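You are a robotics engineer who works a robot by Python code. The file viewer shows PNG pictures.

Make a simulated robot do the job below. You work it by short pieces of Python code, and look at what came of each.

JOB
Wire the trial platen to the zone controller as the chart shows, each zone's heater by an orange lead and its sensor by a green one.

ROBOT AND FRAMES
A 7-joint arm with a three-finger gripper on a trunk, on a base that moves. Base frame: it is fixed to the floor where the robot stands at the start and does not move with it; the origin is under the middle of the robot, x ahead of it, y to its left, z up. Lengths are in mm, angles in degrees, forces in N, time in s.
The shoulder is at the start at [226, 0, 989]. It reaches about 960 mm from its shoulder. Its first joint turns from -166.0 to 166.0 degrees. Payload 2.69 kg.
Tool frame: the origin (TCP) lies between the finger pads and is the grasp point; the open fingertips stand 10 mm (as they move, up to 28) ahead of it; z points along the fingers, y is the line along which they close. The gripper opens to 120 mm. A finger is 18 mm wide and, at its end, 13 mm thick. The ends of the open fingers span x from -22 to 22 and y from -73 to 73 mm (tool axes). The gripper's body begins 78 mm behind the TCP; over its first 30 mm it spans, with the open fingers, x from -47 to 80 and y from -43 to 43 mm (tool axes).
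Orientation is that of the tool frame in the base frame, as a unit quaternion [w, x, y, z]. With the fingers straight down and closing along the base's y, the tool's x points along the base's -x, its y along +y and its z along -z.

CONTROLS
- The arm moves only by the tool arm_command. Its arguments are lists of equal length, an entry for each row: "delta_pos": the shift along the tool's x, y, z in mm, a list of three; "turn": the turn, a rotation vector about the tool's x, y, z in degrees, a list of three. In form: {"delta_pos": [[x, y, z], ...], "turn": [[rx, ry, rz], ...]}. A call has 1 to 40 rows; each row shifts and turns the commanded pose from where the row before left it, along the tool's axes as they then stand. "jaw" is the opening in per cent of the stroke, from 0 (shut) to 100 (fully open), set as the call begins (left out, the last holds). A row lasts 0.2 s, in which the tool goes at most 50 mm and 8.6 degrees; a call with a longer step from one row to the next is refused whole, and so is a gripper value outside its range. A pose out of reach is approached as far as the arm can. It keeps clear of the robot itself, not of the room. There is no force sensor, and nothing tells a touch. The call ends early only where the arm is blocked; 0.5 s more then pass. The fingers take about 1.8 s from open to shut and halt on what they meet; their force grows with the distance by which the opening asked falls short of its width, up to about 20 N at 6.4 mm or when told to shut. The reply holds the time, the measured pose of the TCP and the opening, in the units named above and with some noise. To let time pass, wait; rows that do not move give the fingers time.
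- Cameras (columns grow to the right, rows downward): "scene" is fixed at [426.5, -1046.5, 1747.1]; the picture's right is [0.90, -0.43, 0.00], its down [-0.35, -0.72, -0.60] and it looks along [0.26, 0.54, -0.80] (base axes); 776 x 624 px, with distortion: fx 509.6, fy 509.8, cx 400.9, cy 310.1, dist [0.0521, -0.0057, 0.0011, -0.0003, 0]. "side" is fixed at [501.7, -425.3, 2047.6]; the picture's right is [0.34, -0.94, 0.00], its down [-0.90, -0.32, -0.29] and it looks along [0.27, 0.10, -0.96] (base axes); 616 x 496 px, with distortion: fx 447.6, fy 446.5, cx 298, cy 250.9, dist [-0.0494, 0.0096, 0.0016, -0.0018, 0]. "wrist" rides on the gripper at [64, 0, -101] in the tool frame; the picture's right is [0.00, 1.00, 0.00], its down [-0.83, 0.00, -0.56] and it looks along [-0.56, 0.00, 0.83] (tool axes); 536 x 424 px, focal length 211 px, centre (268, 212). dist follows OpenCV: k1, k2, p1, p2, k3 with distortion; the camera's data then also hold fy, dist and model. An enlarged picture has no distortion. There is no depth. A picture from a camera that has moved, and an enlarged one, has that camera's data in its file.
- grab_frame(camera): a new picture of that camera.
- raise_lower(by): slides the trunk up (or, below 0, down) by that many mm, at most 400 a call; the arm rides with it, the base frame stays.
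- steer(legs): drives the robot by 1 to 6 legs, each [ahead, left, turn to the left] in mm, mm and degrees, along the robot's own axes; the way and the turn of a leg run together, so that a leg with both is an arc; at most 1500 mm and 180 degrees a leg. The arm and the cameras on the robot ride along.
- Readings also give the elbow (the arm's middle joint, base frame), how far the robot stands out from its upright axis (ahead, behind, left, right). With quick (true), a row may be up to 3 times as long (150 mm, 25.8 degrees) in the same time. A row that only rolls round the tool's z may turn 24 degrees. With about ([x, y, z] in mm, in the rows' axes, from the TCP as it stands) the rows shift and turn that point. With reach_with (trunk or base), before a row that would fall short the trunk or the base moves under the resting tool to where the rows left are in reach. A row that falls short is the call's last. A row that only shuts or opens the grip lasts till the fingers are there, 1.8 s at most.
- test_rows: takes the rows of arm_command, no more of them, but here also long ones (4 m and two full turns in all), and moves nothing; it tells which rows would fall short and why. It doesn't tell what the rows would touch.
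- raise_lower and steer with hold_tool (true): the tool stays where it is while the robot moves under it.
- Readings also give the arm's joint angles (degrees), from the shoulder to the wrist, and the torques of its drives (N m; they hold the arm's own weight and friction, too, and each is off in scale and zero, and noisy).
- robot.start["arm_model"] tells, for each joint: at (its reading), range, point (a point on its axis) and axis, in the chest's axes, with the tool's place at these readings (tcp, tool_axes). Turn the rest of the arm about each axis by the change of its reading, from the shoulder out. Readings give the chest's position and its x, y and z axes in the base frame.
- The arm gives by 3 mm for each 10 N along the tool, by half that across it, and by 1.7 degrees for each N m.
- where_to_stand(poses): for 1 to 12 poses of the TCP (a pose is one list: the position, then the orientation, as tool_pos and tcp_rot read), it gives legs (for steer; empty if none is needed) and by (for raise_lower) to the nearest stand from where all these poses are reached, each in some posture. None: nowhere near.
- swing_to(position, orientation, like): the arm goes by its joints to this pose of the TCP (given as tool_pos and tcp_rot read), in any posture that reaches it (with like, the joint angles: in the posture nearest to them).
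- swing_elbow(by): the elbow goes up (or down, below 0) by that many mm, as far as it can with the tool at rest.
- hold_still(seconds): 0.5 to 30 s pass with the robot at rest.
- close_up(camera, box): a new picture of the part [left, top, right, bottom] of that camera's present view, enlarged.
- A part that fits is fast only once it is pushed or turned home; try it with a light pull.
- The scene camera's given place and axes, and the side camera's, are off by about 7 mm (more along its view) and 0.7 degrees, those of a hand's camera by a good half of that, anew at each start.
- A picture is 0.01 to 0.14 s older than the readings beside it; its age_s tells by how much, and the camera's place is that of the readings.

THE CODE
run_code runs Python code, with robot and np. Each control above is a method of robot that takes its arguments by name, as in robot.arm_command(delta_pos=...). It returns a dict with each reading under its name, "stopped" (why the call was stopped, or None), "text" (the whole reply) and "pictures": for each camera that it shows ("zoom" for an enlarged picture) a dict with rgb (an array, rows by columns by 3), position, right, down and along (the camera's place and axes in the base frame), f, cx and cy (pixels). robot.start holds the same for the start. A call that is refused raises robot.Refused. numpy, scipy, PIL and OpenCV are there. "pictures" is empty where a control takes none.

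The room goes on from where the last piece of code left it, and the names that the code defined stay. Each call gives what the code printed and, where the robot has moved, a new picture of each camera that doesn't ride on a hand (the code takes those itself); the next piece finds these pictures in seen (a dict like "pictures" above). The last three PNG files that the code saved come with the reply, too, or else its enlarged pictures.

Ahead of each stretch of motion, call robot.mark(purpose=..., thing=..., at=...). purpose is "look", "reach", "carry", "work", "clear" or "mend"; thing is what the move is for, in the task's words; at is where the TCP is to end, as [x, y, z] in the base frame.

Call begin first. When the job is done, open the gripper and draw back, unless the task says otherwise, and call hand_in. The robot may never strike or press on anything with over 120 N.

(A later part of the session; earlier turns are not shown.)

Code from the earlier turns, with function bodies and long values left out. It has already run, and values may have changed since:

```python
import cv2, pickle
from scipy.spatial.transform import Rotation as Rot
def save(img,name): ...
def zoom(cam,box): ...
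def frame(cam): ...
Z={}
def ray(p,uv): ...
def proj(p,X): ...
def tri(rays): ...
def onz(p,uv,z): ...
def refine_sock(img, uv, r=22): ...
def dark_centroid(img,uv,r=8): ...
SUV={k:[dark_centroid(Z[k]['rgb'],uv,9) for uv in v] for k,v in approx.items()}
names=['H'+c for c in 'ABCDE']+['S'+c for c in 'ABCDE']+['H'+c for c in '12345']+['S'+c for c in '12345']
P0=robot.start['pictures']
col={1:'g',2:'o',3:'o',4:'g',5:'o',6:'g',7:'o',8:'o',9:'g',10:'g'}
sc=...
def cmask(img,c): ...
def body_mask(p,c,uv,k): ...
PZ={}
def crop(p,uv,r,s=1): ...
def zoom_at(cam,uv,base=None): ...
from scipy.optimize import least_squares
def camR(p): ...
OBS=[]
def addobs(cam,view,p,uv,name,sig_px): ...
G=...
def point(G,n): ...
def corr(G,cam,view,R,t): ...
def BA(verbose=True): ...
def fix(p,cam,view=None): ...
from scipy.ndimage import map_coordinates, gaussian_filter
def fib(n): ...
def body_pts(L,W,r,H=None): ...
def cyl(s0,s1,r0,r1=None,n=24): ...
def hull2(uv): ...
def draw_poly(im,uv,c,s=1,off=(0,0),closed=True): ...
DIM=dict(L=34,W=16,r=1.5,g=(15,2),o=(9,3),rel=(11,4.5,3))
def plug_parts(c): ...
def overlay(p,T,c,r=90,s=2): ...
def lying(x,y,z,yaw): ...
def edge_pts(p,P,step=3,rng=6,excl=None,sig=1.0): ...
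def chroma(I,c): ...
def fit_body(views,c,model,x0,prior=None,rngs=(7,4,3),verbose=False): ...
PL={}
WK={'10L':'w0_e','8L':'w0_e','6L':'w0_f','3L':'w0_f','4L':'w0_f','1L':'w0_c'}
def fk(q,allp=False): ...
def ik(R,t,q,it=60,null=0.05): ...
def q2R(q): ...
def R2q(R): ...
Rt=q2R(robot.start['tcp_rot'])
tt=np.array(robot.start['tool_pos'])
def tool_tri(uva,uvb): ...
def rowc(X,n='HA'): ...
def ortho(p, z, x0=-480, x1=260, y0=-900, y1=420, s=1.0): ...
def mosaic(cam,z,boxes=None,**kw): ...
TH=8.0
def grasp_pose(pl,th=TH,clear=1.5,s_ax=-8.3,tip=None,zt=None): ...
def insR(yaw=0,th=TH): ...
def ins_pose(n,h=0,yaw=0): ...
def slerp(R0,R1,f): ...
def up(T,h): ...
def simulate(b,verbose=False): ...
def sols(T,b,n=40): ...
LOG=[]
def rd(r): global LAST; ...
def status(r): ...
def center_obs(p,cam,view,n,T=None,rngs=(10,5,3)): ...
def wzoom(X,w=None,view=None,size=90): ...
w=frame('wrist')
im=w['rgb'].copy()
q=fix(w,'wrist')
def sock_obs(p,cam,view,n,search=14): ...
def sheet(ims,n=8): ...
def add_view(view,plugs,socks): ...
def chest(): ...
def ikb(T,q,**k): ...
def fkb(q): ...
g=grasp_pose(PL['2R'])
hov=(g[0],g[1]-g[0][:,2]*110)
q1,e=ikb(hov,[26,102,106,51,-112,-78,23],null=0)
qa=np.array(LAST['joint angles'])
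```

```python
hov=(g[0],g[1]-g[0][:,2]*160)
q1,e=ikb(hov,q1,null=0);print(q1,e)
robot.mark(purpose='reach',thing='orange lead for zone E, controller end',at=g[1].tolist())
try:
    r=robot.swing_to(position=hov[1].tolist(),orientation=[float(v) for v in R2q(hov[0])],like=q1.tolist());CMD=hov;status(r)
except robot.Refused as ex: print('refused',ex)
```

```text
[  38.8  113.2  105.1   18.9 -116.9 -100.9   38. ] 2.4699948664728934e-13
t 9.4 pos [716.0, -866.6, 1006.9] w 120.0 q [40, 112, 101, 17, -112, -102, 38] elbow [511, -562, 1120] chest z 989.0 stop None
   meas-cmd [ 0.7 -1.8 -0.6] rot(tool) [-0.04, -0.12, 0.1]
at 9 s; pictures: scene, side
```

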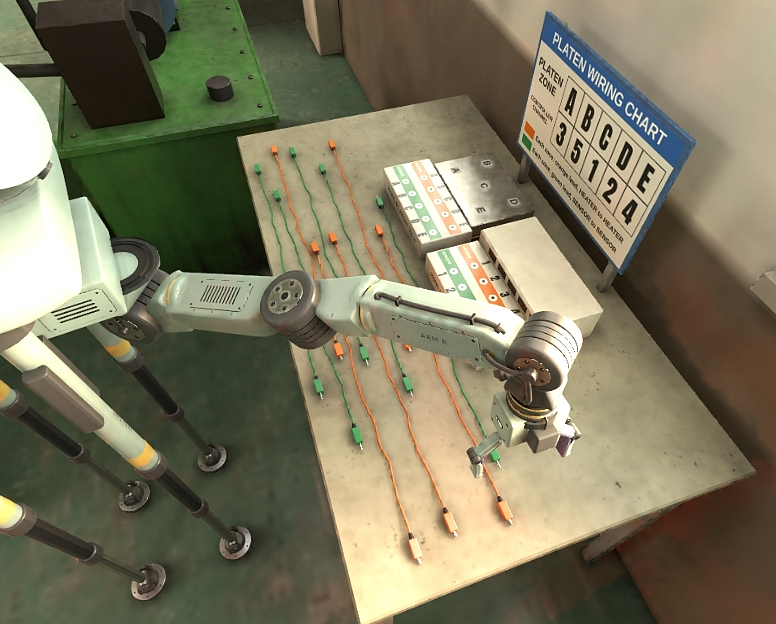

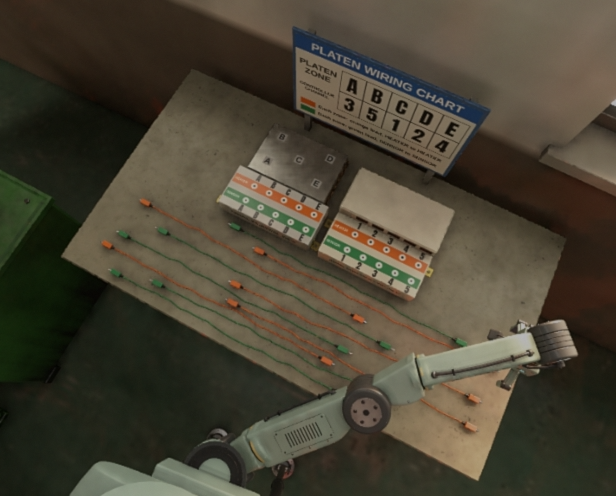

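```python
w=frame('wrist');save(cv2.resize(w['rgb'],None,fx=2,fy=2,interpolation=cv2.INTER_CUBIC),'a.png')
q=fix(w,'wrist')
print({n:np.round(proj(q,point(G,n))[0]).tolist() for n in('1R','2R','5R','7R','9R','4R')})
Rm,tm=rd(LAST);print(Rm.T@(w['position']-tm),np.round(Rm.T@camR(w),4).tolist())
w0=P0['wrist'];print(Rt.T@(w0['position']-tt),np.round(Rt.T@camR(w0),4).tolist())
w1=[o for o in OBS if o[1]==1][0];R1=q2R(LOG[0]['tcp_rot']);print(R1.T@(w1[3]-LOG[0]['tool_pos']),np.round(R1.T@w1[2],4).tolist())
print(fkb(LAST['joint angles'])[1])
```

```text
{'1R': [294.0, 45.0], '2R': [269.0, 138.0], '5R': [195.0, 128.0], '7R': [146.0, 141.0], '9R': [-31.0, -174.0], '4R': [102.0, -482.0]}
[  66.4   -1.5 -102.5] [[0.0055, -0.8312, -0.556], [1.0, 0.0052, 0.0022], [0.0011, -0.556, 0.8312]]
[  64.6    1.3 -102.8] [[0.0048, -0.8311, -0.5562], [1.0, 0.0034, 0.0036], [-0.0011, -0.5562, 0.8311]]
[  64.3   -0.3 -102.5] [[0.0058, -0.8298, -0.5581], [1.0, 0.0062, 0.0012], [0.0025, -0.5581, 0.8298]]
[ 715.1 -866.8 1007.6]
at 9 s; pictures: a.png
```

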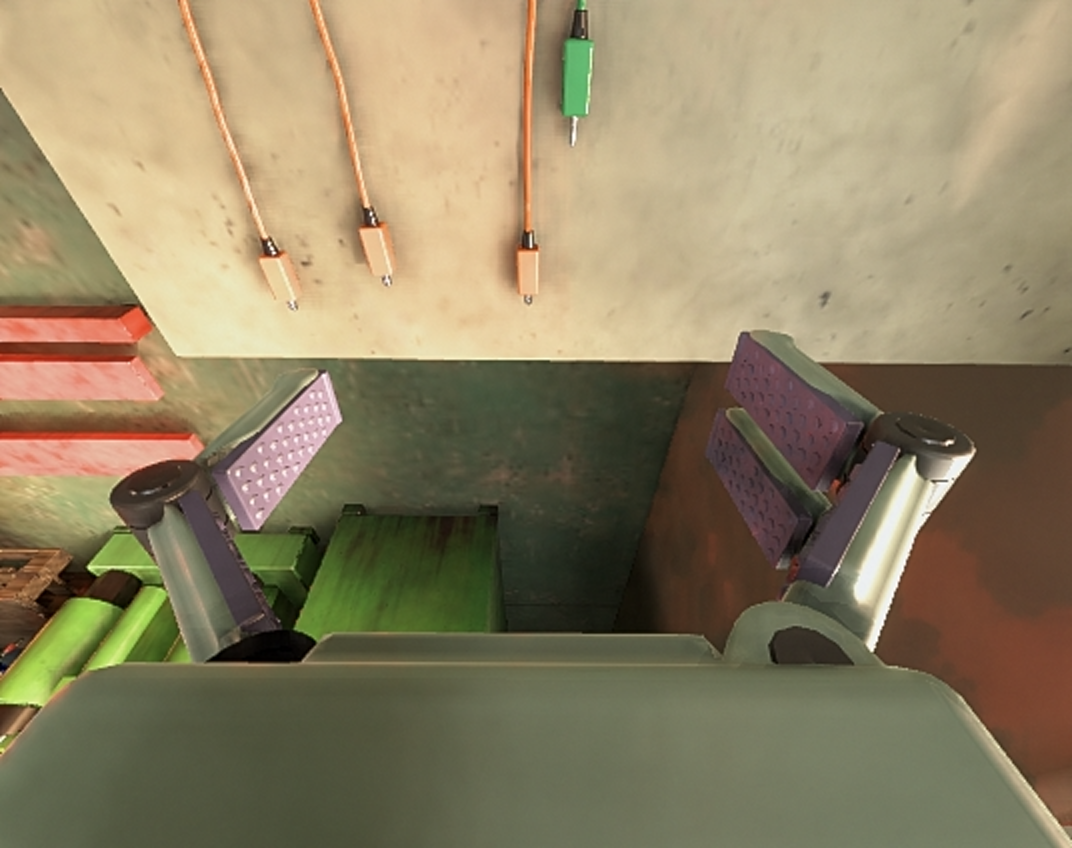

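```python
w=frame('wrist');ims=[]
def blob_T(p,cam,view,n,uv):
    q=fix(p,cam,view);X=onz(q,uv,G['zp'][0]);return lying(*X,PL[n][3])
for n,uv in (('1R',(288.5,38.5)),('2R',(264,134.5)),('5R',(188.5,125)),('7R',(139.5,137))):
    X=onz(fix(w,'wrist'),uv,G['zp'][0]);p=wzoom(X,w);
    c=col[int(n[:-1])];q=fix(p,'wrist');B=body_pts(30,14,2);T0=lying(*X,PL[n][3])
    def model(x):
        T=(T0[0],T0[1]+x[0]*q['right']+x[1]*q['down']);return B@T[0].T+T[1],T
    x,e,k=fit_body([q],c,model,[0,0],prior=lambda x:x/10,rngs=(10,6,4,3));T=model(x)[1]
    print(n,x,e,k);ims.append(overlay(q,T,c,140,1));addobs('wrist',2,p,proj(q,T[1])[0],n,1.0)
save(sheet(ims),'a.png')
BA()
Xg=tm+Rm@[0,0,-70]
a=zoom_at('scene',proj(fix(P0['scene'],'scene'),Xg)[0]);b=zoom_at('side',proj(fix(P0['side'],'side'),Xg)[0]);Z['sc_g2']=a;Z['sd_g2']=b
save(sheet([a['rgb'],b['rgb']]),'b.png')
```

```text
1R [-0.3  0.8] 0.6592576725056527 96
2R [0.  0.6] 0.2528029840179483 92
5R [ 0.9 -0.5] 0.2304075968297558 107
7R [1.4 1.7] 0.24667079780249002 103
scene [-0.1, -0.8, 20.18, 0.14, 0.96, 0.58] +- [1.47, 2.11, 2.47, 0.04, 0.08, 0.1]
side [-2.94, -1.81, -10.63, -0.14, -0.26, 0.05] +- [1.74, 2.39, 2.82, 0.1, 0.07, 0.11]
wrist [3.18, -1.04, -2.02, -0.04, 0.03, -0.15] +- [1.28, 1.79, 2.47, 0.11, 0.11, 0.13]
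pl [921.15, -107.78, 878.05, -7.79, 48.14, 50.05] +- [1.84, 1.67, 3.02, 0.12, 0.11, 0.16]
ct [877.61, -425.43, 877.99, -7.78, 48.12, 50.09] +- [1.53, 1.43, 3.02, 0.12, 0.12, 0.16]
zp [824.9] +- [3.05]
zt [818.29] +- [3.25]
('v', 0) [-0.07, 0.14, -0.02, -0.02, -0.06, -0.01] +- [0.48, 0.47, 0.45, 0.11, 0.1, 0.09]
('v', 1) [0.08, -0.28, -0.0, 0.05, 0.06, -0.04] +- [0.46, 0.45, 0.43, 0.1, 0.1, 0.09]
('v', 2) [0.12, 0.1, -0.01, -0.04, 0.01, 0.01] +- [0.5, 0.48, 0.47, 0.14, 0.13, 0.12]
rms 0.28350506021413313 [('wrist', 0, 'H2', [-1.4, -0.7]), ('wrist', 0, 'H1', [1.0, 0.2]), ('side', None, '2R', [0.9, -0.2]), ('side', None, '7R', [0.6, -0.8]), ('side', None, '4R', [-0.4, 0.8])]
at 9 s; pictures: a.png, b.png
```

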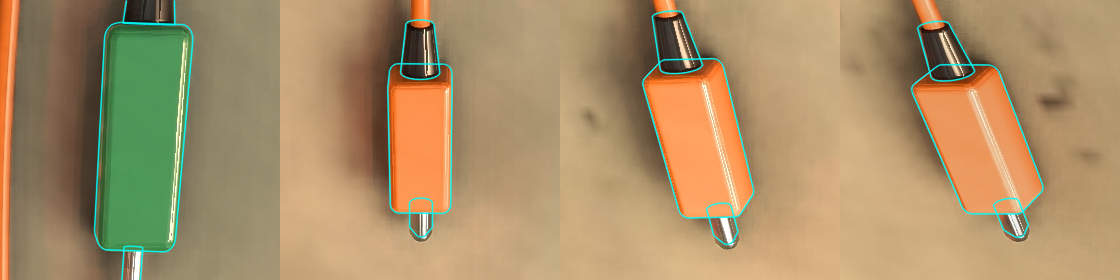

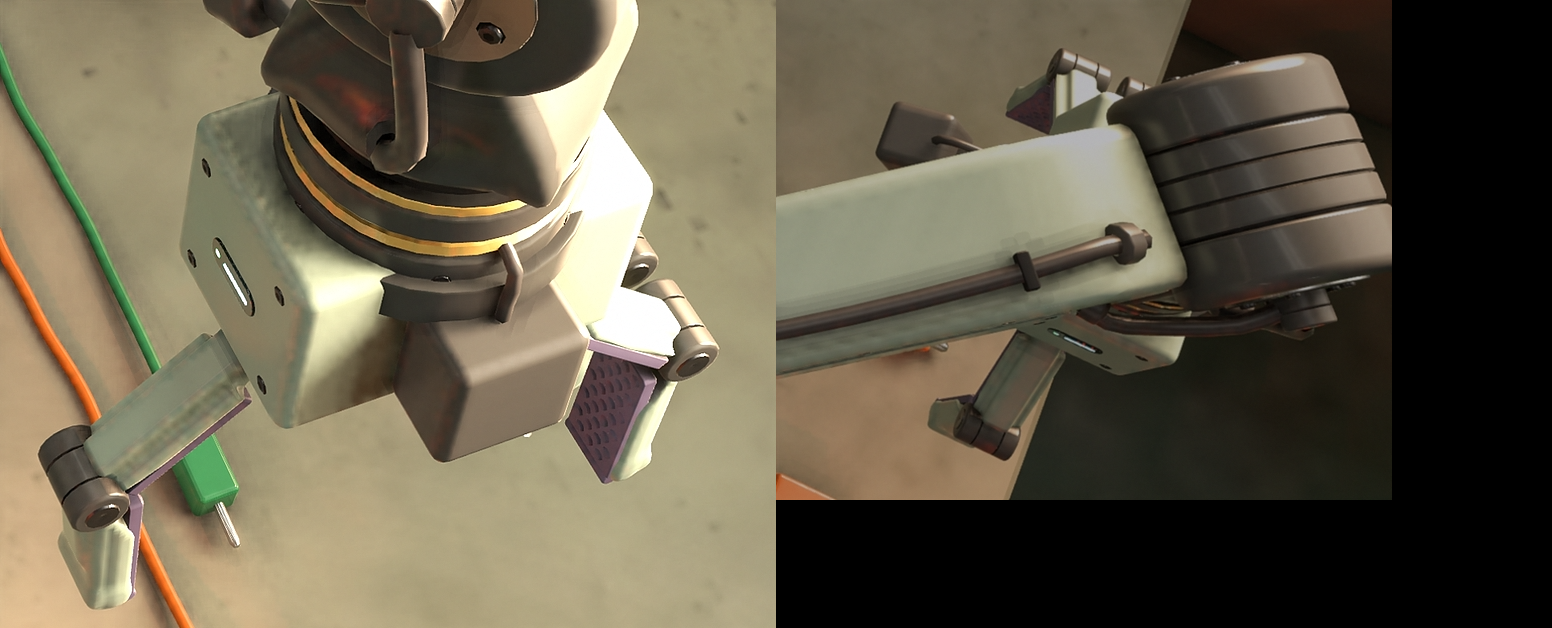

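```python
Z['f_a']=zoom('wrist',[90,175,204,270]);Z['f_b']=zoom('wrist',[335,160,425,231]);Z['f_c']=zoom('wrist',[335,195,450,290])
def grid(im,s=2,st=50):
    im=cv2.resize(im,None,fx=s,fy=s,interpolation=cv2.INTER_CUBIC)
    for k in range(0,im.shape[1],st*s): im[::6,k]=255;cv2.putText(im,str(k//s),(k+2,12),0,.4,(255,255,0))
    for k in range(0,im.shape[0],st*s): im[k,::6]=255;cv2.putText(im,str(k//s),(2,k+12),0,.4,(255,255,0))
    return im
RC0=np.array([[0,-0.8311,-0.5562],[1,0,0],[0,-0.5562,0.8311]]);TC0=np.array([64.5,0,-102.5])
def toolcam(p,d=None):
    d=G['wrist'] if d is None else d
    q={k:v for k,v in p.items() if k!='_sm'};R=RC0@Rot.from_rotvec(np.radians(d[3:])).as_matrix();q['position']=TC0+RC0@d[:3];q['right'],q['down'],q['along']=R.T;return q
for k,f in(('f_a','a.png'),('f_b','b.png'),('f_c','c.png')):
    im=grid(Z[k]['rgb']);q=toolcam(Z[k])
    for x0,x1,y in((-9,9,-60),(4,22,60),(-22,-4,60)): draw_poly(im,proj(q,[[x0,y,-25],[x0,y,10],[x1,y,10],[x1,y,-25]]),(0,255,255),2,closed=False)
    save(im,f)
```

```text
at 9 s; pictures: a.png, b.png, c.png
```

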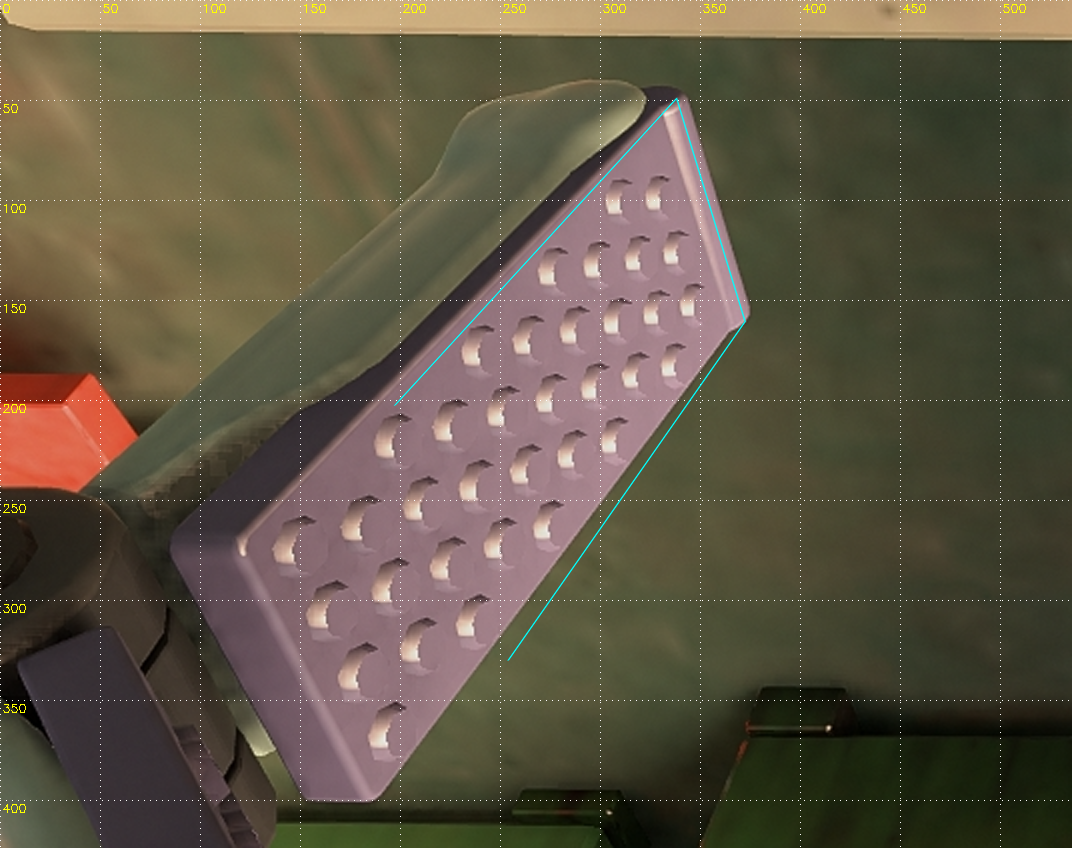

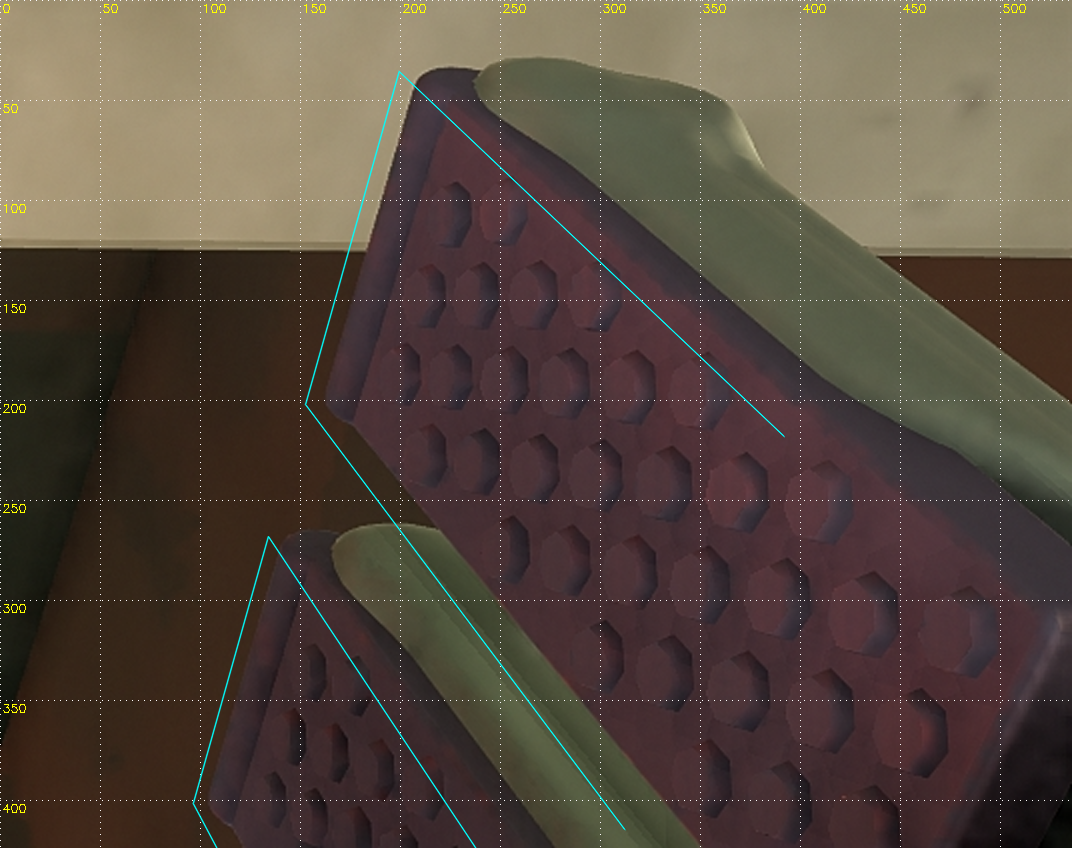

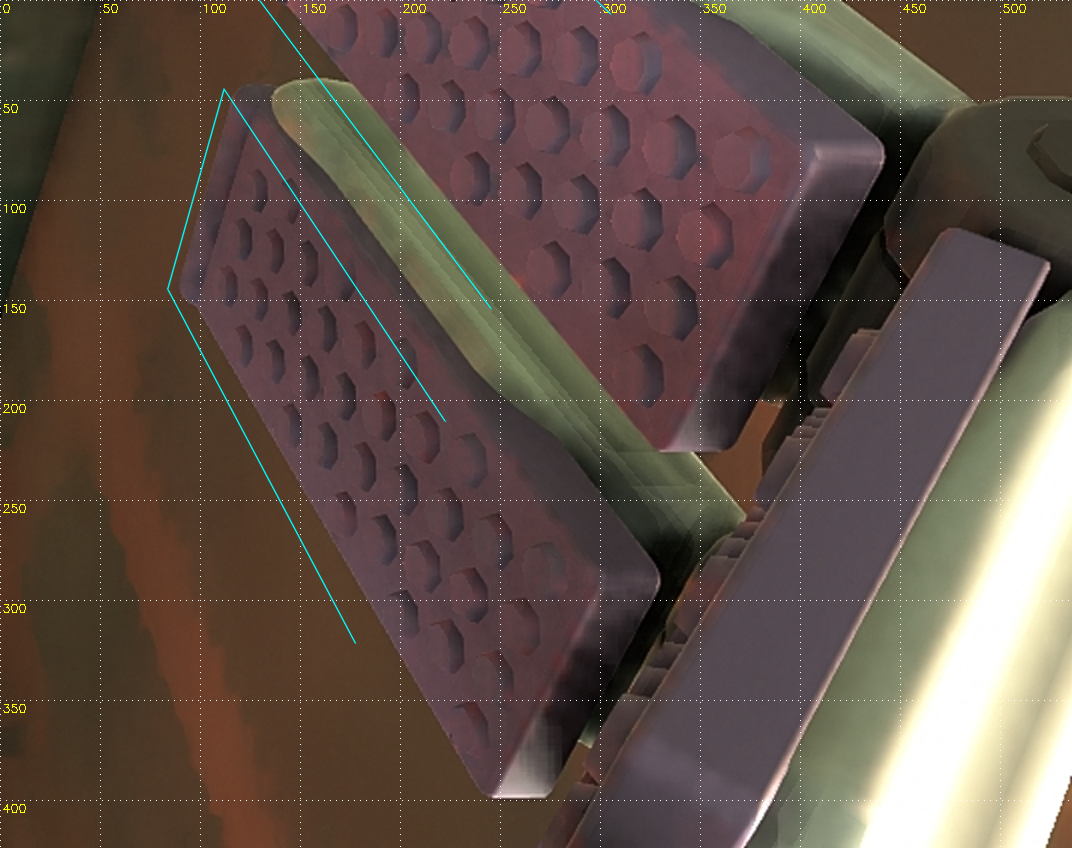

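```python
def lerpT(A,B,f): return slerp(A[0],B[0],f),A[1]+f*(B[1]-A[1])
def dT(A,B): return np.linalg.norm(B[1]-A[1]),np.degrees(Rot.from_matrix(A[0].T@B[0]).magnitude())
def path(wps,v=44,wv=8,blend=60,start=None,vend=None,acc=0.34):
    W=[start or CMD]+list(wps);dense=[W[0]]
    bl=blend if isinstance(blend,(list,tuple)) else [blend]*len(W)
    L=lambda A,B:max(dT(A,B)[0],dT(A,B)[1]*2,1e-6)
    cur=W[0]
    for i in range(1,len(W)):
        if i<len(W)-1:
            a=lerpT(W[i],W[i-1],min(.5 if i>1 else .8,bl[i-1]/L(W[i],W[i-1])));b=lerpT(W[i],W[i+1],min(.5 if i<len(W)-2 else .8,bl[i-1]/L(W[i],W[i+1])))
            dense+=[lerpT(cur,a,f) for f in np.linspace(0,1,21)[1:]]
            dense+=[lerpT(lerpT(a,W[i],f),lerpT(W[i],b,f),f) for f in np.linspace(0,1,21)[1:]];cur=b
        else: dense+=[lerpT(cur,W[i],f) for f in np.linspace(0,1,21)[1:]]
    s=np.cumsum([0]+[max(d[0]/v,d[1]/wv,1e-9) for d in(dT(a,b) for a,b in zip(dense,dense[1:]))]);S=s[-1]
    n=1
    while True:
        k=np.arange(n);prof=np.minimum(1,np.minimum((k+1)*acc,(n-k)*acc*.8))
        if prof.sum()>=S: break
        n+=1
    ss=np.cumsum(prof)/prof.sum()*S;out=[]
    for x in ss:
        j=min(np.searchsorted(s,x),len(s)-1);j=max(j,1);out.append(lerpT(dense[j-1],dense[j],np.clip((x-s[j-1])/(s[j]-s[j-1]),0,1)))
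    out[-1]=W[-1];return out
def rows(poses,start=None):
    A=start or CMD;dp=[];tn=[]
    for B in poses:
        dp.append([round(float(x),3) for x in A[0].T@(B[1]-A[1])]);tn.append([round(float(x),4) for x in np.degrees(Rot.from_matrix(A[0].T@B[0]).as_rotvec())]);A=B
    return dp,tn
def run(poses,jaw=None,quiet=False,**kw):
    global CMD
    for i in range(0,len(poses),40):
        ch=poses[i:i+40];dp,tn=rows(ch);a=dict(delta_pos=dp,turn=tn,**kw)
        if jaw is not None and i==0: a['jaw']=float(jaw/1.2)
        r=robot.arm_command(**a);CMD=ch[-1]
        if quiet and not r['stopped']: rd(r)
        else: status(r)
        LOG[-1]['cmd']=CMD
        if r['stopped'] or np.linalg.norm(np.array(r['tool_pos'])-CMD[1])>8: print(r['text']);raise RuntimeError('move fell short')
    return r
def check(poses):
    out=[]
    st=max(1,int(np.ceil(len(poses)/40)));ps=poses[st-1::st]
    if ps[-1] is not poses[-1]: ps=ps[:39]+[poses[-1]]
    dp,tn=rows(ps);return robot.test_rows(delta_pos=dp,turn=tn)['text']
for n in sc: PL[n]=np.r_[G[n],G['zp'][0],PL[n][3]]
g=grasp_pose(PL['2R']);pre=(g[0],g[1]-g[0][:,2]*25)
ps=path([pre],v=30);print(len(ps),check(ps))
r=run(ps,jaw=27);print(r['pictures'].keys())
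w=frame('wrist');Rm,tm=rd(r);print(Rm.T@(w['position']-tm),CMD[0].T@(w['position']-CMD[1]))
save(cv2.resize(w['rgb'],None,fx=2,fy=2,interpolation=cv2.INTER_CUBIC),'a.png')
Z['p1']=zoom('wrist',[200,125,336,233]);save(grid(Z['p1']['rgb']),'b.png')
Z['sc_g3']=zoom_at('scene',proj(fix(P0['scene'],'scene'),pre[1]-[0,0,20])[0]);save(Z['sc_g3']['rgb'],'c.png')
```

```text
7 every row is in reach
t 11.3 pos [714.4, -878.4, 872.7] w 26.9 q [28, 103, 97, 42, -108, -88, 27] elbow [566, -522, 1068] chest z 989.0 stop None
   meas-cmd [ 3.3  0.6 -1.3] rot(tool) [0.05, -0.05, 0.1]
dict_keys([])
[  64.9    0.1 -102.2] [  66.2    3.5 -101. ]
at 11 s; pictures: scene, side, a.png, b.png, c.png
```

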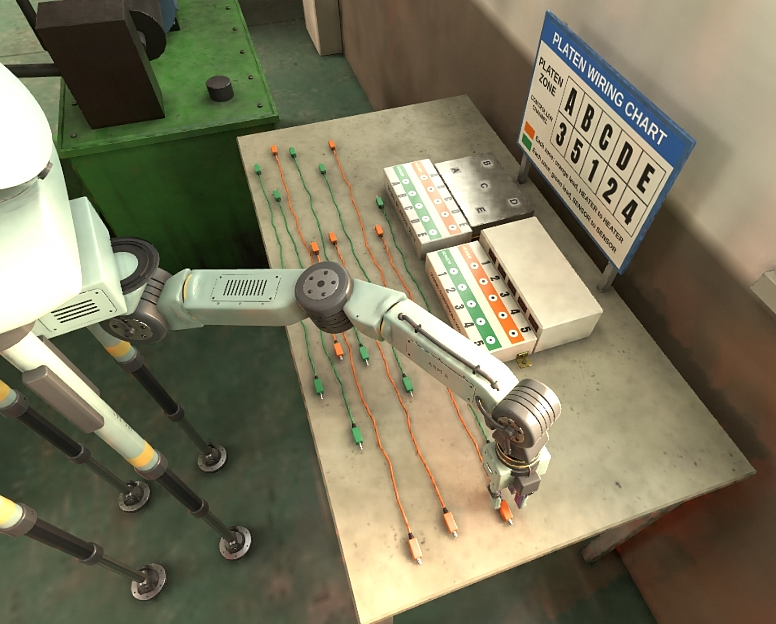

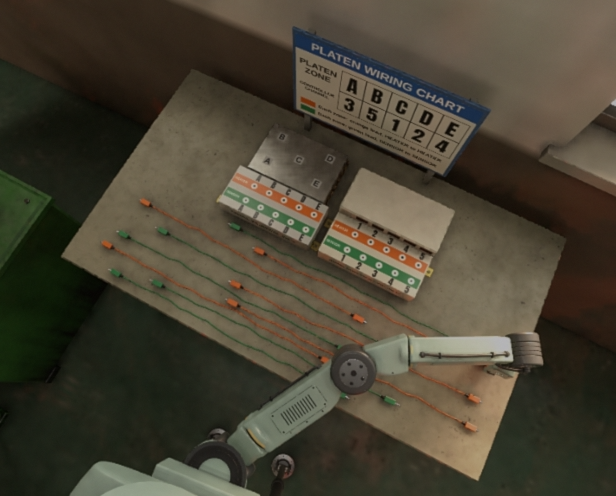

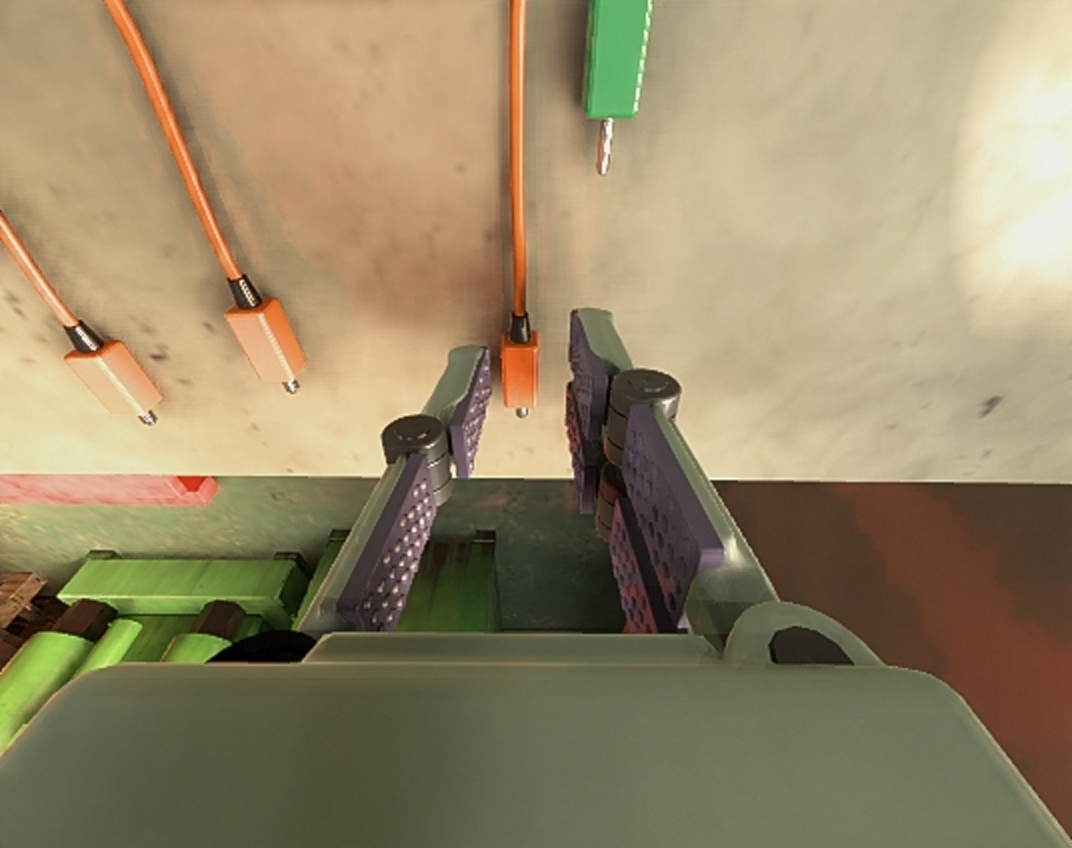

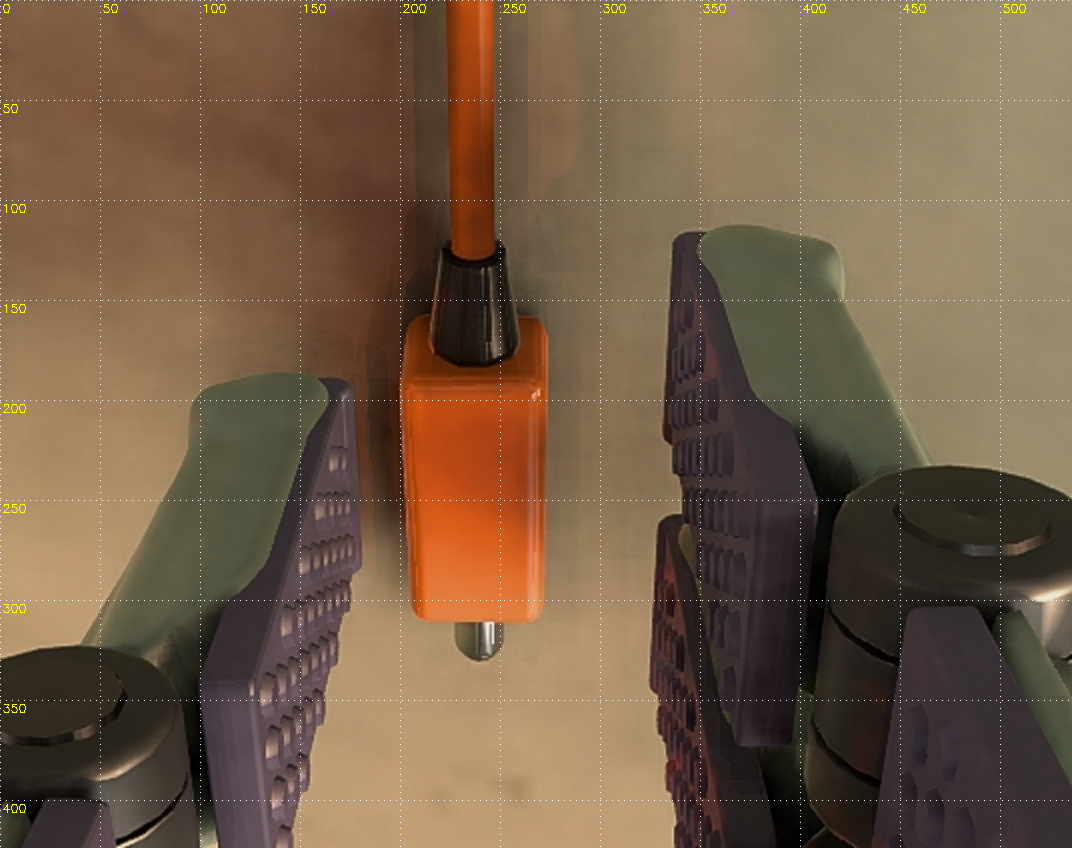

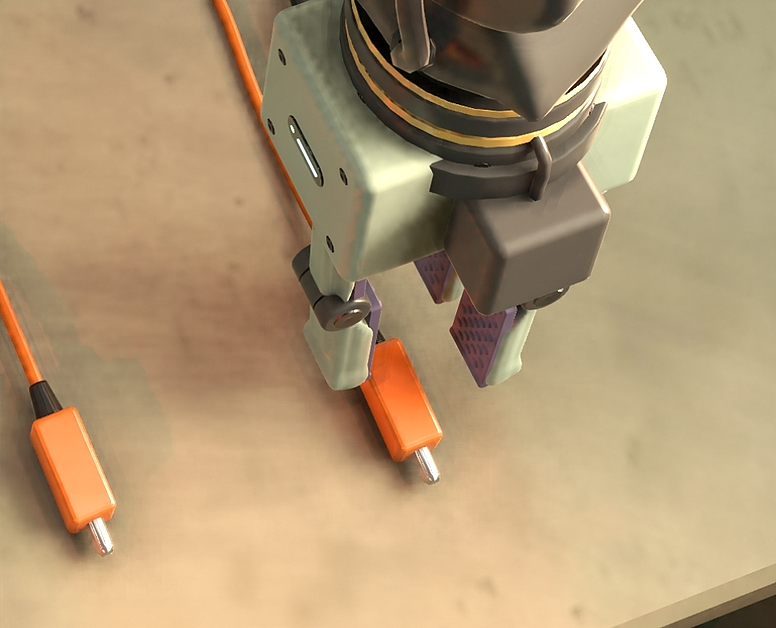

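```python
TC0=np.array([65.0,-0.1,-102.5]);RC0=RC0@Rot.from_rotvec([0,0,0]).as_matrix()
Ms=[Rt.T@camR(w0),R1.T@w1[2],q2R(LOG[1]['tcp_rot']).T@[o for o in OBS if o[1]==2][0][2],Rm.T@camR(w)]
RC0=Rot.from_matrix(np.array(Ms)).mean().as_matrix();print(np.round(RC0,4).tolist(),[np.round(np.degrees(Rot.from_matrix(RC0.T@M).as_rotvec()),2).tolist() for M in Ms])
FIXP={'Fa':[9,-59.7,10],'Fb':[-9,-59.7,10],'Fc':[22,59.7,10],'Fd':[4,59.7,10],'Fe':[-4,59.7,10],'Ff':[-22,59.7,10]}
_point=point
def point(G,n): return np.array(FIXP[n],float) if n in FIXP else _point(G,n)
for k,n,uv in(('f_a','Fa',(342,44)),('f_a','Fb',(375,158)),('f_b','Fc',(209,33)),('f_b','Fd',(162,204)),('f_b','Fe',(143,266)),('f_b','Ff',(103,405))):
    p=Z[k];OBS.append(('wrist',None,RC0,TC0,np.array([(uv[0]-p['cx'])/p['f'],(uv[1]-p['cy'])/p['f']]),n,4/p['f']))
VS=(0.8,0.12)
def plug_in_view(n,uv,view,w,size=90):
    X=onz(fix(w,'wrist',view),uv,G['zp'][0]);p=wzoom(X,w,view,size)
    c=col[int(n[:-1])];q=fix(p,'wrist',view);B=body_pts(30,14,2);T0=lying(*X,PL[n][3])
    def model(x):
        T=(Rot.from_euler('z',x[3],degrees=True).as_matrix()@T0[0],T0[1]+x[0]*q['right']+x[1]*q['down']+x[2]*(T0[1]-q['position'])/np.linalg.norm(T0[1]-q['position']));return B@T[0].T+T[1],T
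    x,e,k=fit_body([q],c,model,[0,0,0,0],prior=lambda x:x/[10,10,3,5],rngs=(12,8,4,3));T=model(x)[1]
    print(n,x,round(e,2),k);return p,proj(q,T[1])[0],overlay(q,T,c,160,1)
ims=[]
for n,uv in(('2R',(260,184)),('5R',(133,169)),('7R',(56.5,188))):
    p,c_,im=plug_in_view(n,uv,3,w);ims.append(im);addobs('wrist',3,p,c_,n,1.2)
save(sheet(ims),'a.png');BA()
q=toolcam(Z['p1'])
for x,uv in((9,(175,189)),(-9,(180,284)),(22,(336,116)),(4,(332,222)),(-4,(329,258)),(-22,(325,347))):
    o,d=ray(q,uv);print(x,o+d*(x-o[0])/d[0])
def true_tool(w,view):
    R,t=corr(G,'wrist',view,camR(w),np.array(w['position'],float));q=toolcam(w);Rc=camR(q)
    Rtool=R@Rc.T;return Rtool,t-Rtool@q['position']
TT=true_tool(w,3);print('true tool',TT[1],'cmd',CMD[1],'meas',tm,'plug',point(G,'2R'),'in tool',TT[0].T@(point(G,'2R')-TT[1]))
```

```text
[[0.0052, -0.8306, -0.5568], [1.0, 0.0047, 0.0023], [0.0007, -0.5568, 0.8306]] [[0.05, 0.08, 0.07], [-0.08, -0.06, -0.09], [0.06, -0.01, -0.03], [-0.02, -0.0, 0.04]]
2R [ 0.4  1.   0.8 -0.4] 0.48 149
5R [ 1.   1.1  0.8 -0.3] 0.21 184
7R [ 1.6  1.3  0.6 -0.6] 0.23 182
scene [-0.59, 0.15, 20.45, 0.13, 1.02, 0.65] +- [1.16, 1.01, 1.23, 0.04, 0.06, 0.05]
side [-2.39, -1.59, -9.6, -0.14, -0.22, 0.14] +- [1.57, 2.1, 1.18, 0.1, 0.07, 0.06]
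wrist [2.32, -0.58, -0.67, -0.02, -0.01, -0.09] +- [0.32, 0.29, 0.45, 0.1, 0.09, 0.08]
pl [921.78, -109.4, 877.49, -7.89, 48.12, 50.03] +- [0.82, 0.64, 0.81, 0.07, 0.06, 0.12]
ct [877.74, -426.83, 877.44, -7.87, 48.1, 50.07] +- [0.67, 0.61, 0.82, 0.07, 0.07, 0.12]
zp [824.37] +- [0.8]
zt [817.8] +- [1.43]
('v', 0) [-0.22, 0.4, -0.09, -0.03, -0.07, 0.0] +- [0.69, 0.67, 0.64, 0.09, 0.08, 0.07]
('v', 1) [0.1, -0.58, -0.35, 0.03, 0.04, -0.03] +- [0.54, 0.56, 0.51, 0.09, 0.08, 0.07]
('v', 2) [0.55, 0.25, -0.19, -0.02, 0.01, 0.04] +- [0.63, 0.63, 0.61, 0.11, 0.1, 0.09]
('v', 3) [-0.18, -0.39, 0.35, 0.02, 0.02, -0.02] +- [0.62, 0.57, 0.61, 0.11, 0.11, 0.09]
rms 0.2831731773142418 [('wrist', 0, 'H2', [-1.4, -0.7]), ('wrist', 0, 'H1', [0.9, 0.2]), ('side', None, '2R', [0.9, -0.2]), ('side', None, '7R', [0.6, -0.8]), ('side', None, '4R', [-0.5, 0.8])]
9 [  9.  -13.5  28.4]
-9 [ -9.  -13.5  27.4]
22 [22.  13.2 27.9]
4 [ 4.  13.4 26.4]
-4 [-4.  13.3 28.4]
-22 [-22.   13.3  26.5]
true tool [ 714.4 -878.5  871.9] cmd [ 711.1 -879.   874. ] meas [ 714.4 -878.4  872.7] plug [ 708.5 -895.1  824.4] in tool [-10.4  -3.6  49.5]
at 11 s; pictures: a.png
```

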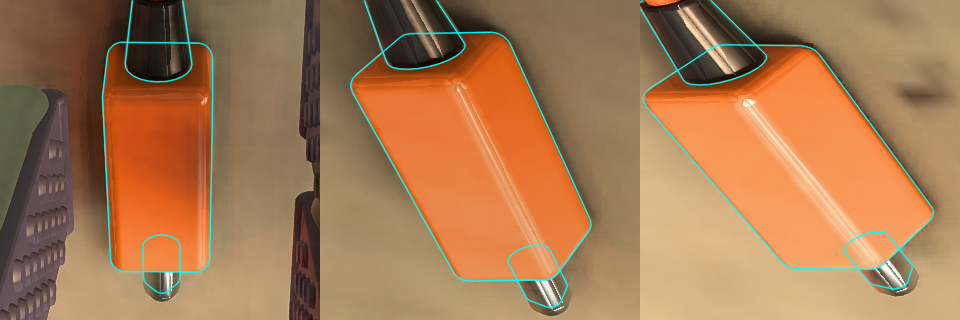

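```python
TIP=27.7;DIM['o']=(10,2.9)
for n in sc: PL[n]=np.r_[G[n],G['zp'][0],PL[n][3]]
PL['2R'][3]=-97.9
YAW=G['pl'][3];EX=np.array([np.cos(np.radians(YAW)),np.sin(np.radians(YAW)),0]);EY=np.array([-EX[1],EX[0],0])
CMD=TT
g=grasp_pose(PL['2R']);print(g[1],g[0].T@(point(G,'2R')-g[1]))
ps=path([(g[0],g[1]-g[0][:,2]*14),g],v=12,blend=6);print(len(ps))
r=run(ps)
w=frame('wrist');print(CMD[0].T@(w['position']-CMD[1])-TC0)
Z['p2']=zoom('wrist',[200,150,336,258]);save(grid(Z['p2']['rgb']),'b.png')
Z['sc_g4']=zoom_at('scene',proj(fix(P0['scene'],'scene'),g[1]-[0,0,20])[0]);save(Z['sc_g4']['rgb'],'c.png')
def plug_T_tool(x):
    # plug in the tool frame; x = shift (3), turn (3) from the nominal grasp
    s,c=np.sin(np.radians(TH)),np.cos(np.radians(TH));e0=np.array([-c,0,s]);e2=np.array([-s,0,-c])
    R=np.stack([e0,np.cross(e2,e0),e2],1)
    return Rot.from_rotvec(np.radians(x[3:6])).as_matrix()@R,np.array([-8.2,0,26.4])+x[:3]
q=toolcam(Z['p2']);T=(CMD[0].T@lying(*PL['2R'])[0],CMD[0].T@(point(G,'2R')-CMD[1]));print(T)
save(overlay(q,T,'o',160,2),'a.png')
```

```text
[ 710.1 -883.4  849.4] [-8.2  0.  26.4]
5
t 12.4 pos [707.5, -884.0, 851.0] w 26.1 q [28, 102, 99, 44, -109, -85, 26] elbow [571, -522, 1062] chest z 989.5 stop None
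   meas-cmd [-2.6 -0.6  1.6] rot(tool) [-0.0, -0.05, -0.26]
[-0.6 -2.3 -0.7]
(array([[-1. ,  0. , -0.1],
       [ 0. ,  1. ,  0. ],
       [ 0.1, -0. , -1. ]]), array([-8.2,  0. , 26.4]))
at 12 s; pictures: scene, side, b.png, c.png, a.png
```

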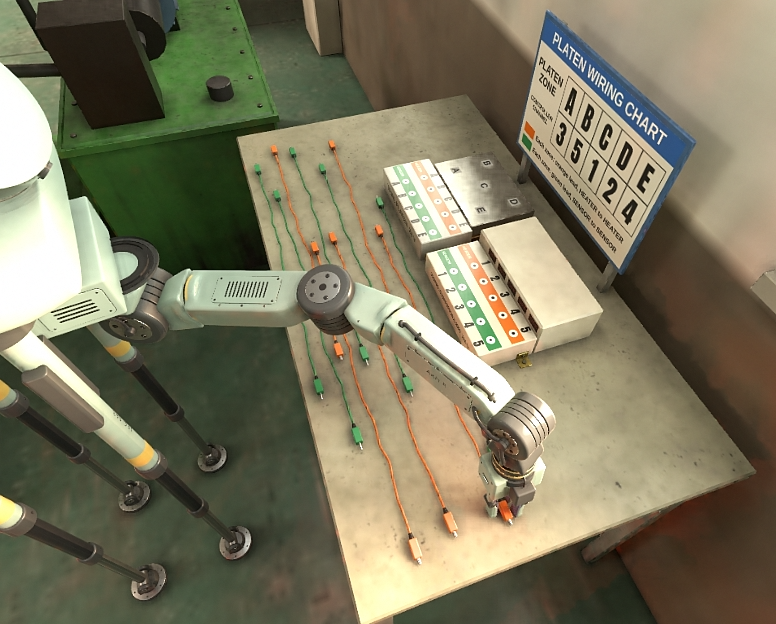

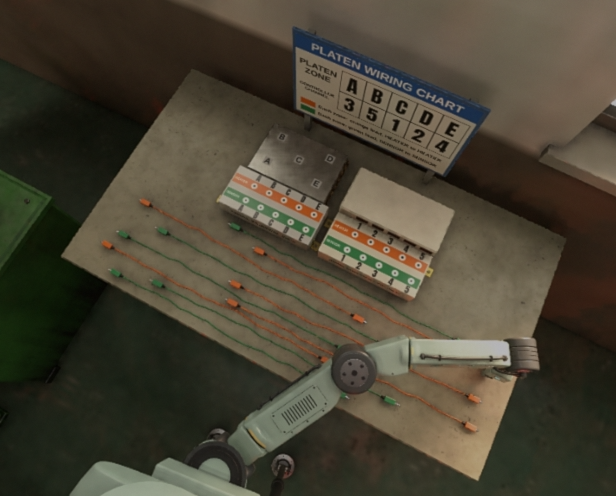

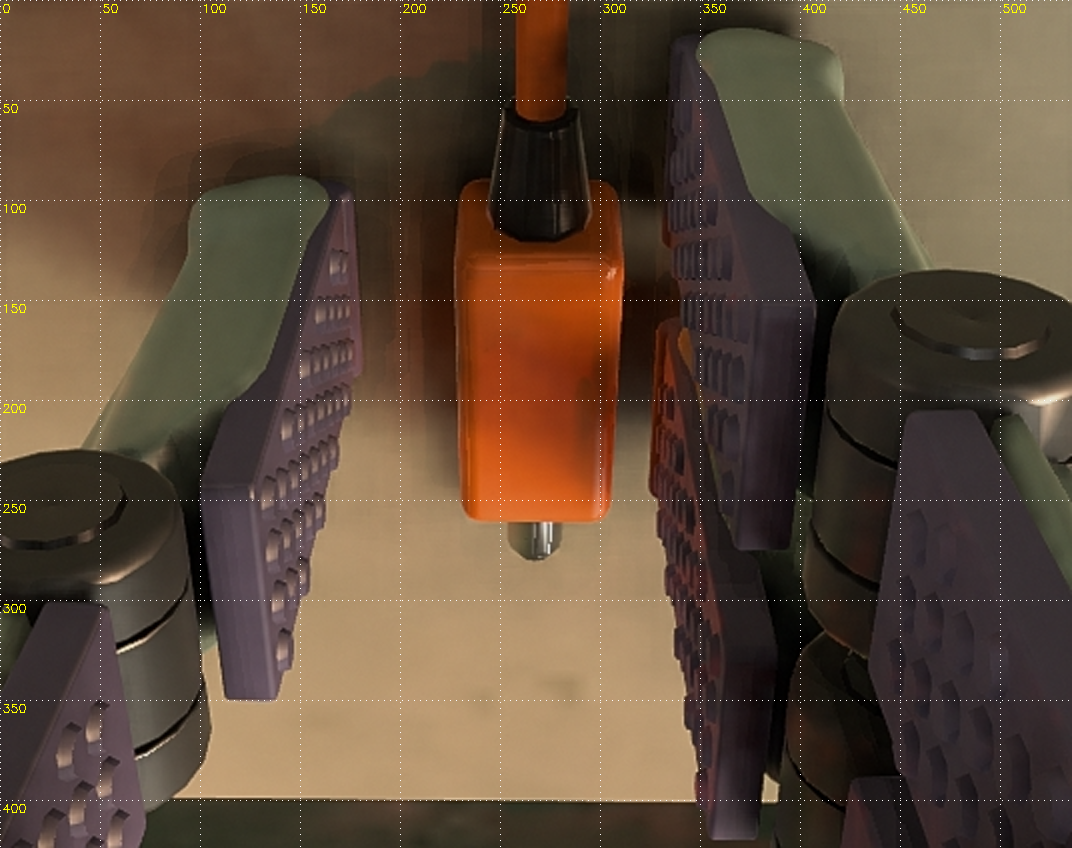

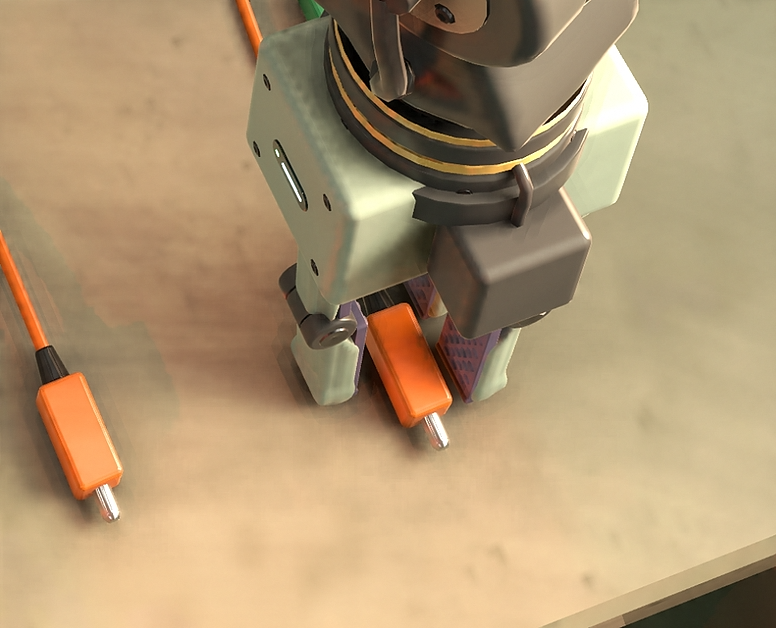

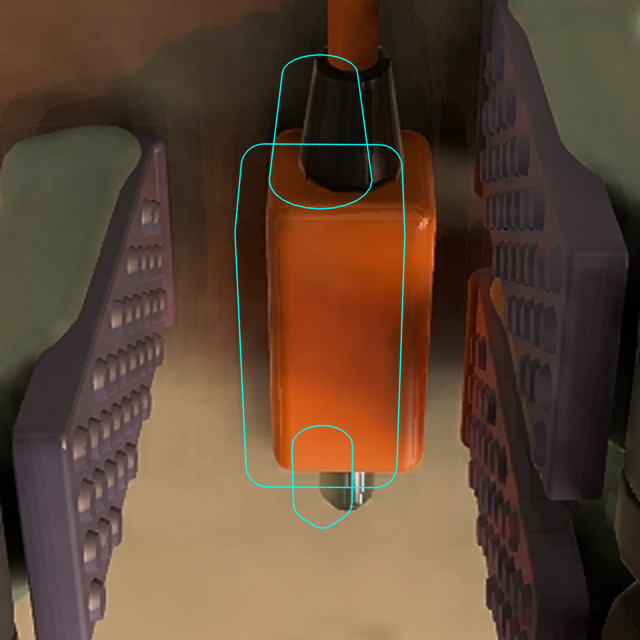

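```python
old=LOG[2]['cmd'];dR=old[0]@TT[0].T
CMD=(dR@CMD[0],CMD[1]+(old[1]-TT[1]));print(CMD[1])
r=run([g])
r=run([g],jaw=0)
def inhand(c,x0=None,p=None,show=True):
    p=p or zoom('wrist',[218,170,308,241]);q=toolcam(p);B=body_pts(30,14,2)
    x0=np.zeros(6) if x0 is None else np.array(x0,float)
    def model(x):
        T=plug_T_tool(x);return B@T[0].T+T[1],T
    x,e,k=fit_body([q],c,model,x0,prior=lambda x:(x-x0)/[2,1,1,1,2,2]*1.0,rngs=(14,8,4,3))
    T=plug_T_tool(x);print('in hand',np.round(x,2).tolist(),round(e,2),k)
    return x,T,overlay(q,T,c,200,2),p
x,T,im,p=inhand('o');save(im,'a.png')
Z['sc_g5']=zoom_at('scene',proj(fix(P0['scene'],'scene'),g[1]-[0,0,20])[0]);save(crop(Z['sc_g5'],(400,370),130,3),'c.png')
```

```text
Traceback (most recent call last):
  File "code25", line 2, in <module>
    old=LOG[2]['cmd'];dR=old[0]@TT[0].T
        ~~~~~~^^^^^^^
KeyError: 'cmd'
at 12 s; pictures: none, as the robot has not moved
```

```python
old=pre;dR=old[0]@TT[0].T
CMD=(dR@CMD[0],CMD[1]+(old[1]-TT[1]));print(CMD[1])
r=run([g])
r=run([g],jaw=0)
def inhand(c,x0=None,p=None,show=True):
    p=p or zoom('wrist',[218,170,308,241]);q=toolcam(p);B=body_pts(30,14,2)
    x0=np.zeros(6) if x0 is None else np.array(x0,float)
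    def model(x):
        T=plug_T_tool(x);return B@T[0].T+T[1],T
    x,e,k=fit_body([q],c,model,x0,prior=lambda x:(x-x0)/[2,1,1,1,2,2]*1.0,rngs=(14,8,4,3))
    T=plug_T_tool(x);print('in hand',np.round(x,2).tolist(),round(e,2),k)
    return x,T,overlay(q,T,c,200,2),p
x,T,im,p=inhand('o');save(im,'a.png')
Z['sc_g5']=zoom_at('scene',proj(fix(P0['scene'],'scene'),g[1]-[0,0,20])[0]);save(crop(Z['sc_g5'],(400,370),130,3),'c.png')
```

```text
[ 706.8 -883.9  851.4]
t 13.0 pos [709.7, -883.4, 850.1] w 26.1 q [28, 102, 99, 44, -108, -85, 27] elbow [571, -522, 1057] chest z 989.5 stop None
   meas-cmd [-0.4 -0.   0.7] rot(tool) [0.02, -0.05, 0.15]
t 13.7 pos [710.8, -884.5, 850.1] w 14.0 q [28, 102, 99, 43, -108, -85, 27] elbow [566, -521, 1061] chest z 989.4 stop None
   meas-cmd [ 0.7 -1.1  0.7] rot(tool) [-0.24, -0.11, 0.0]
in hand [0.72, -0.09, -0.78, 0.23, 2.63, 0.35] 0.51 166
at 14 s; pictures: scene, side, a.png, c.png
```

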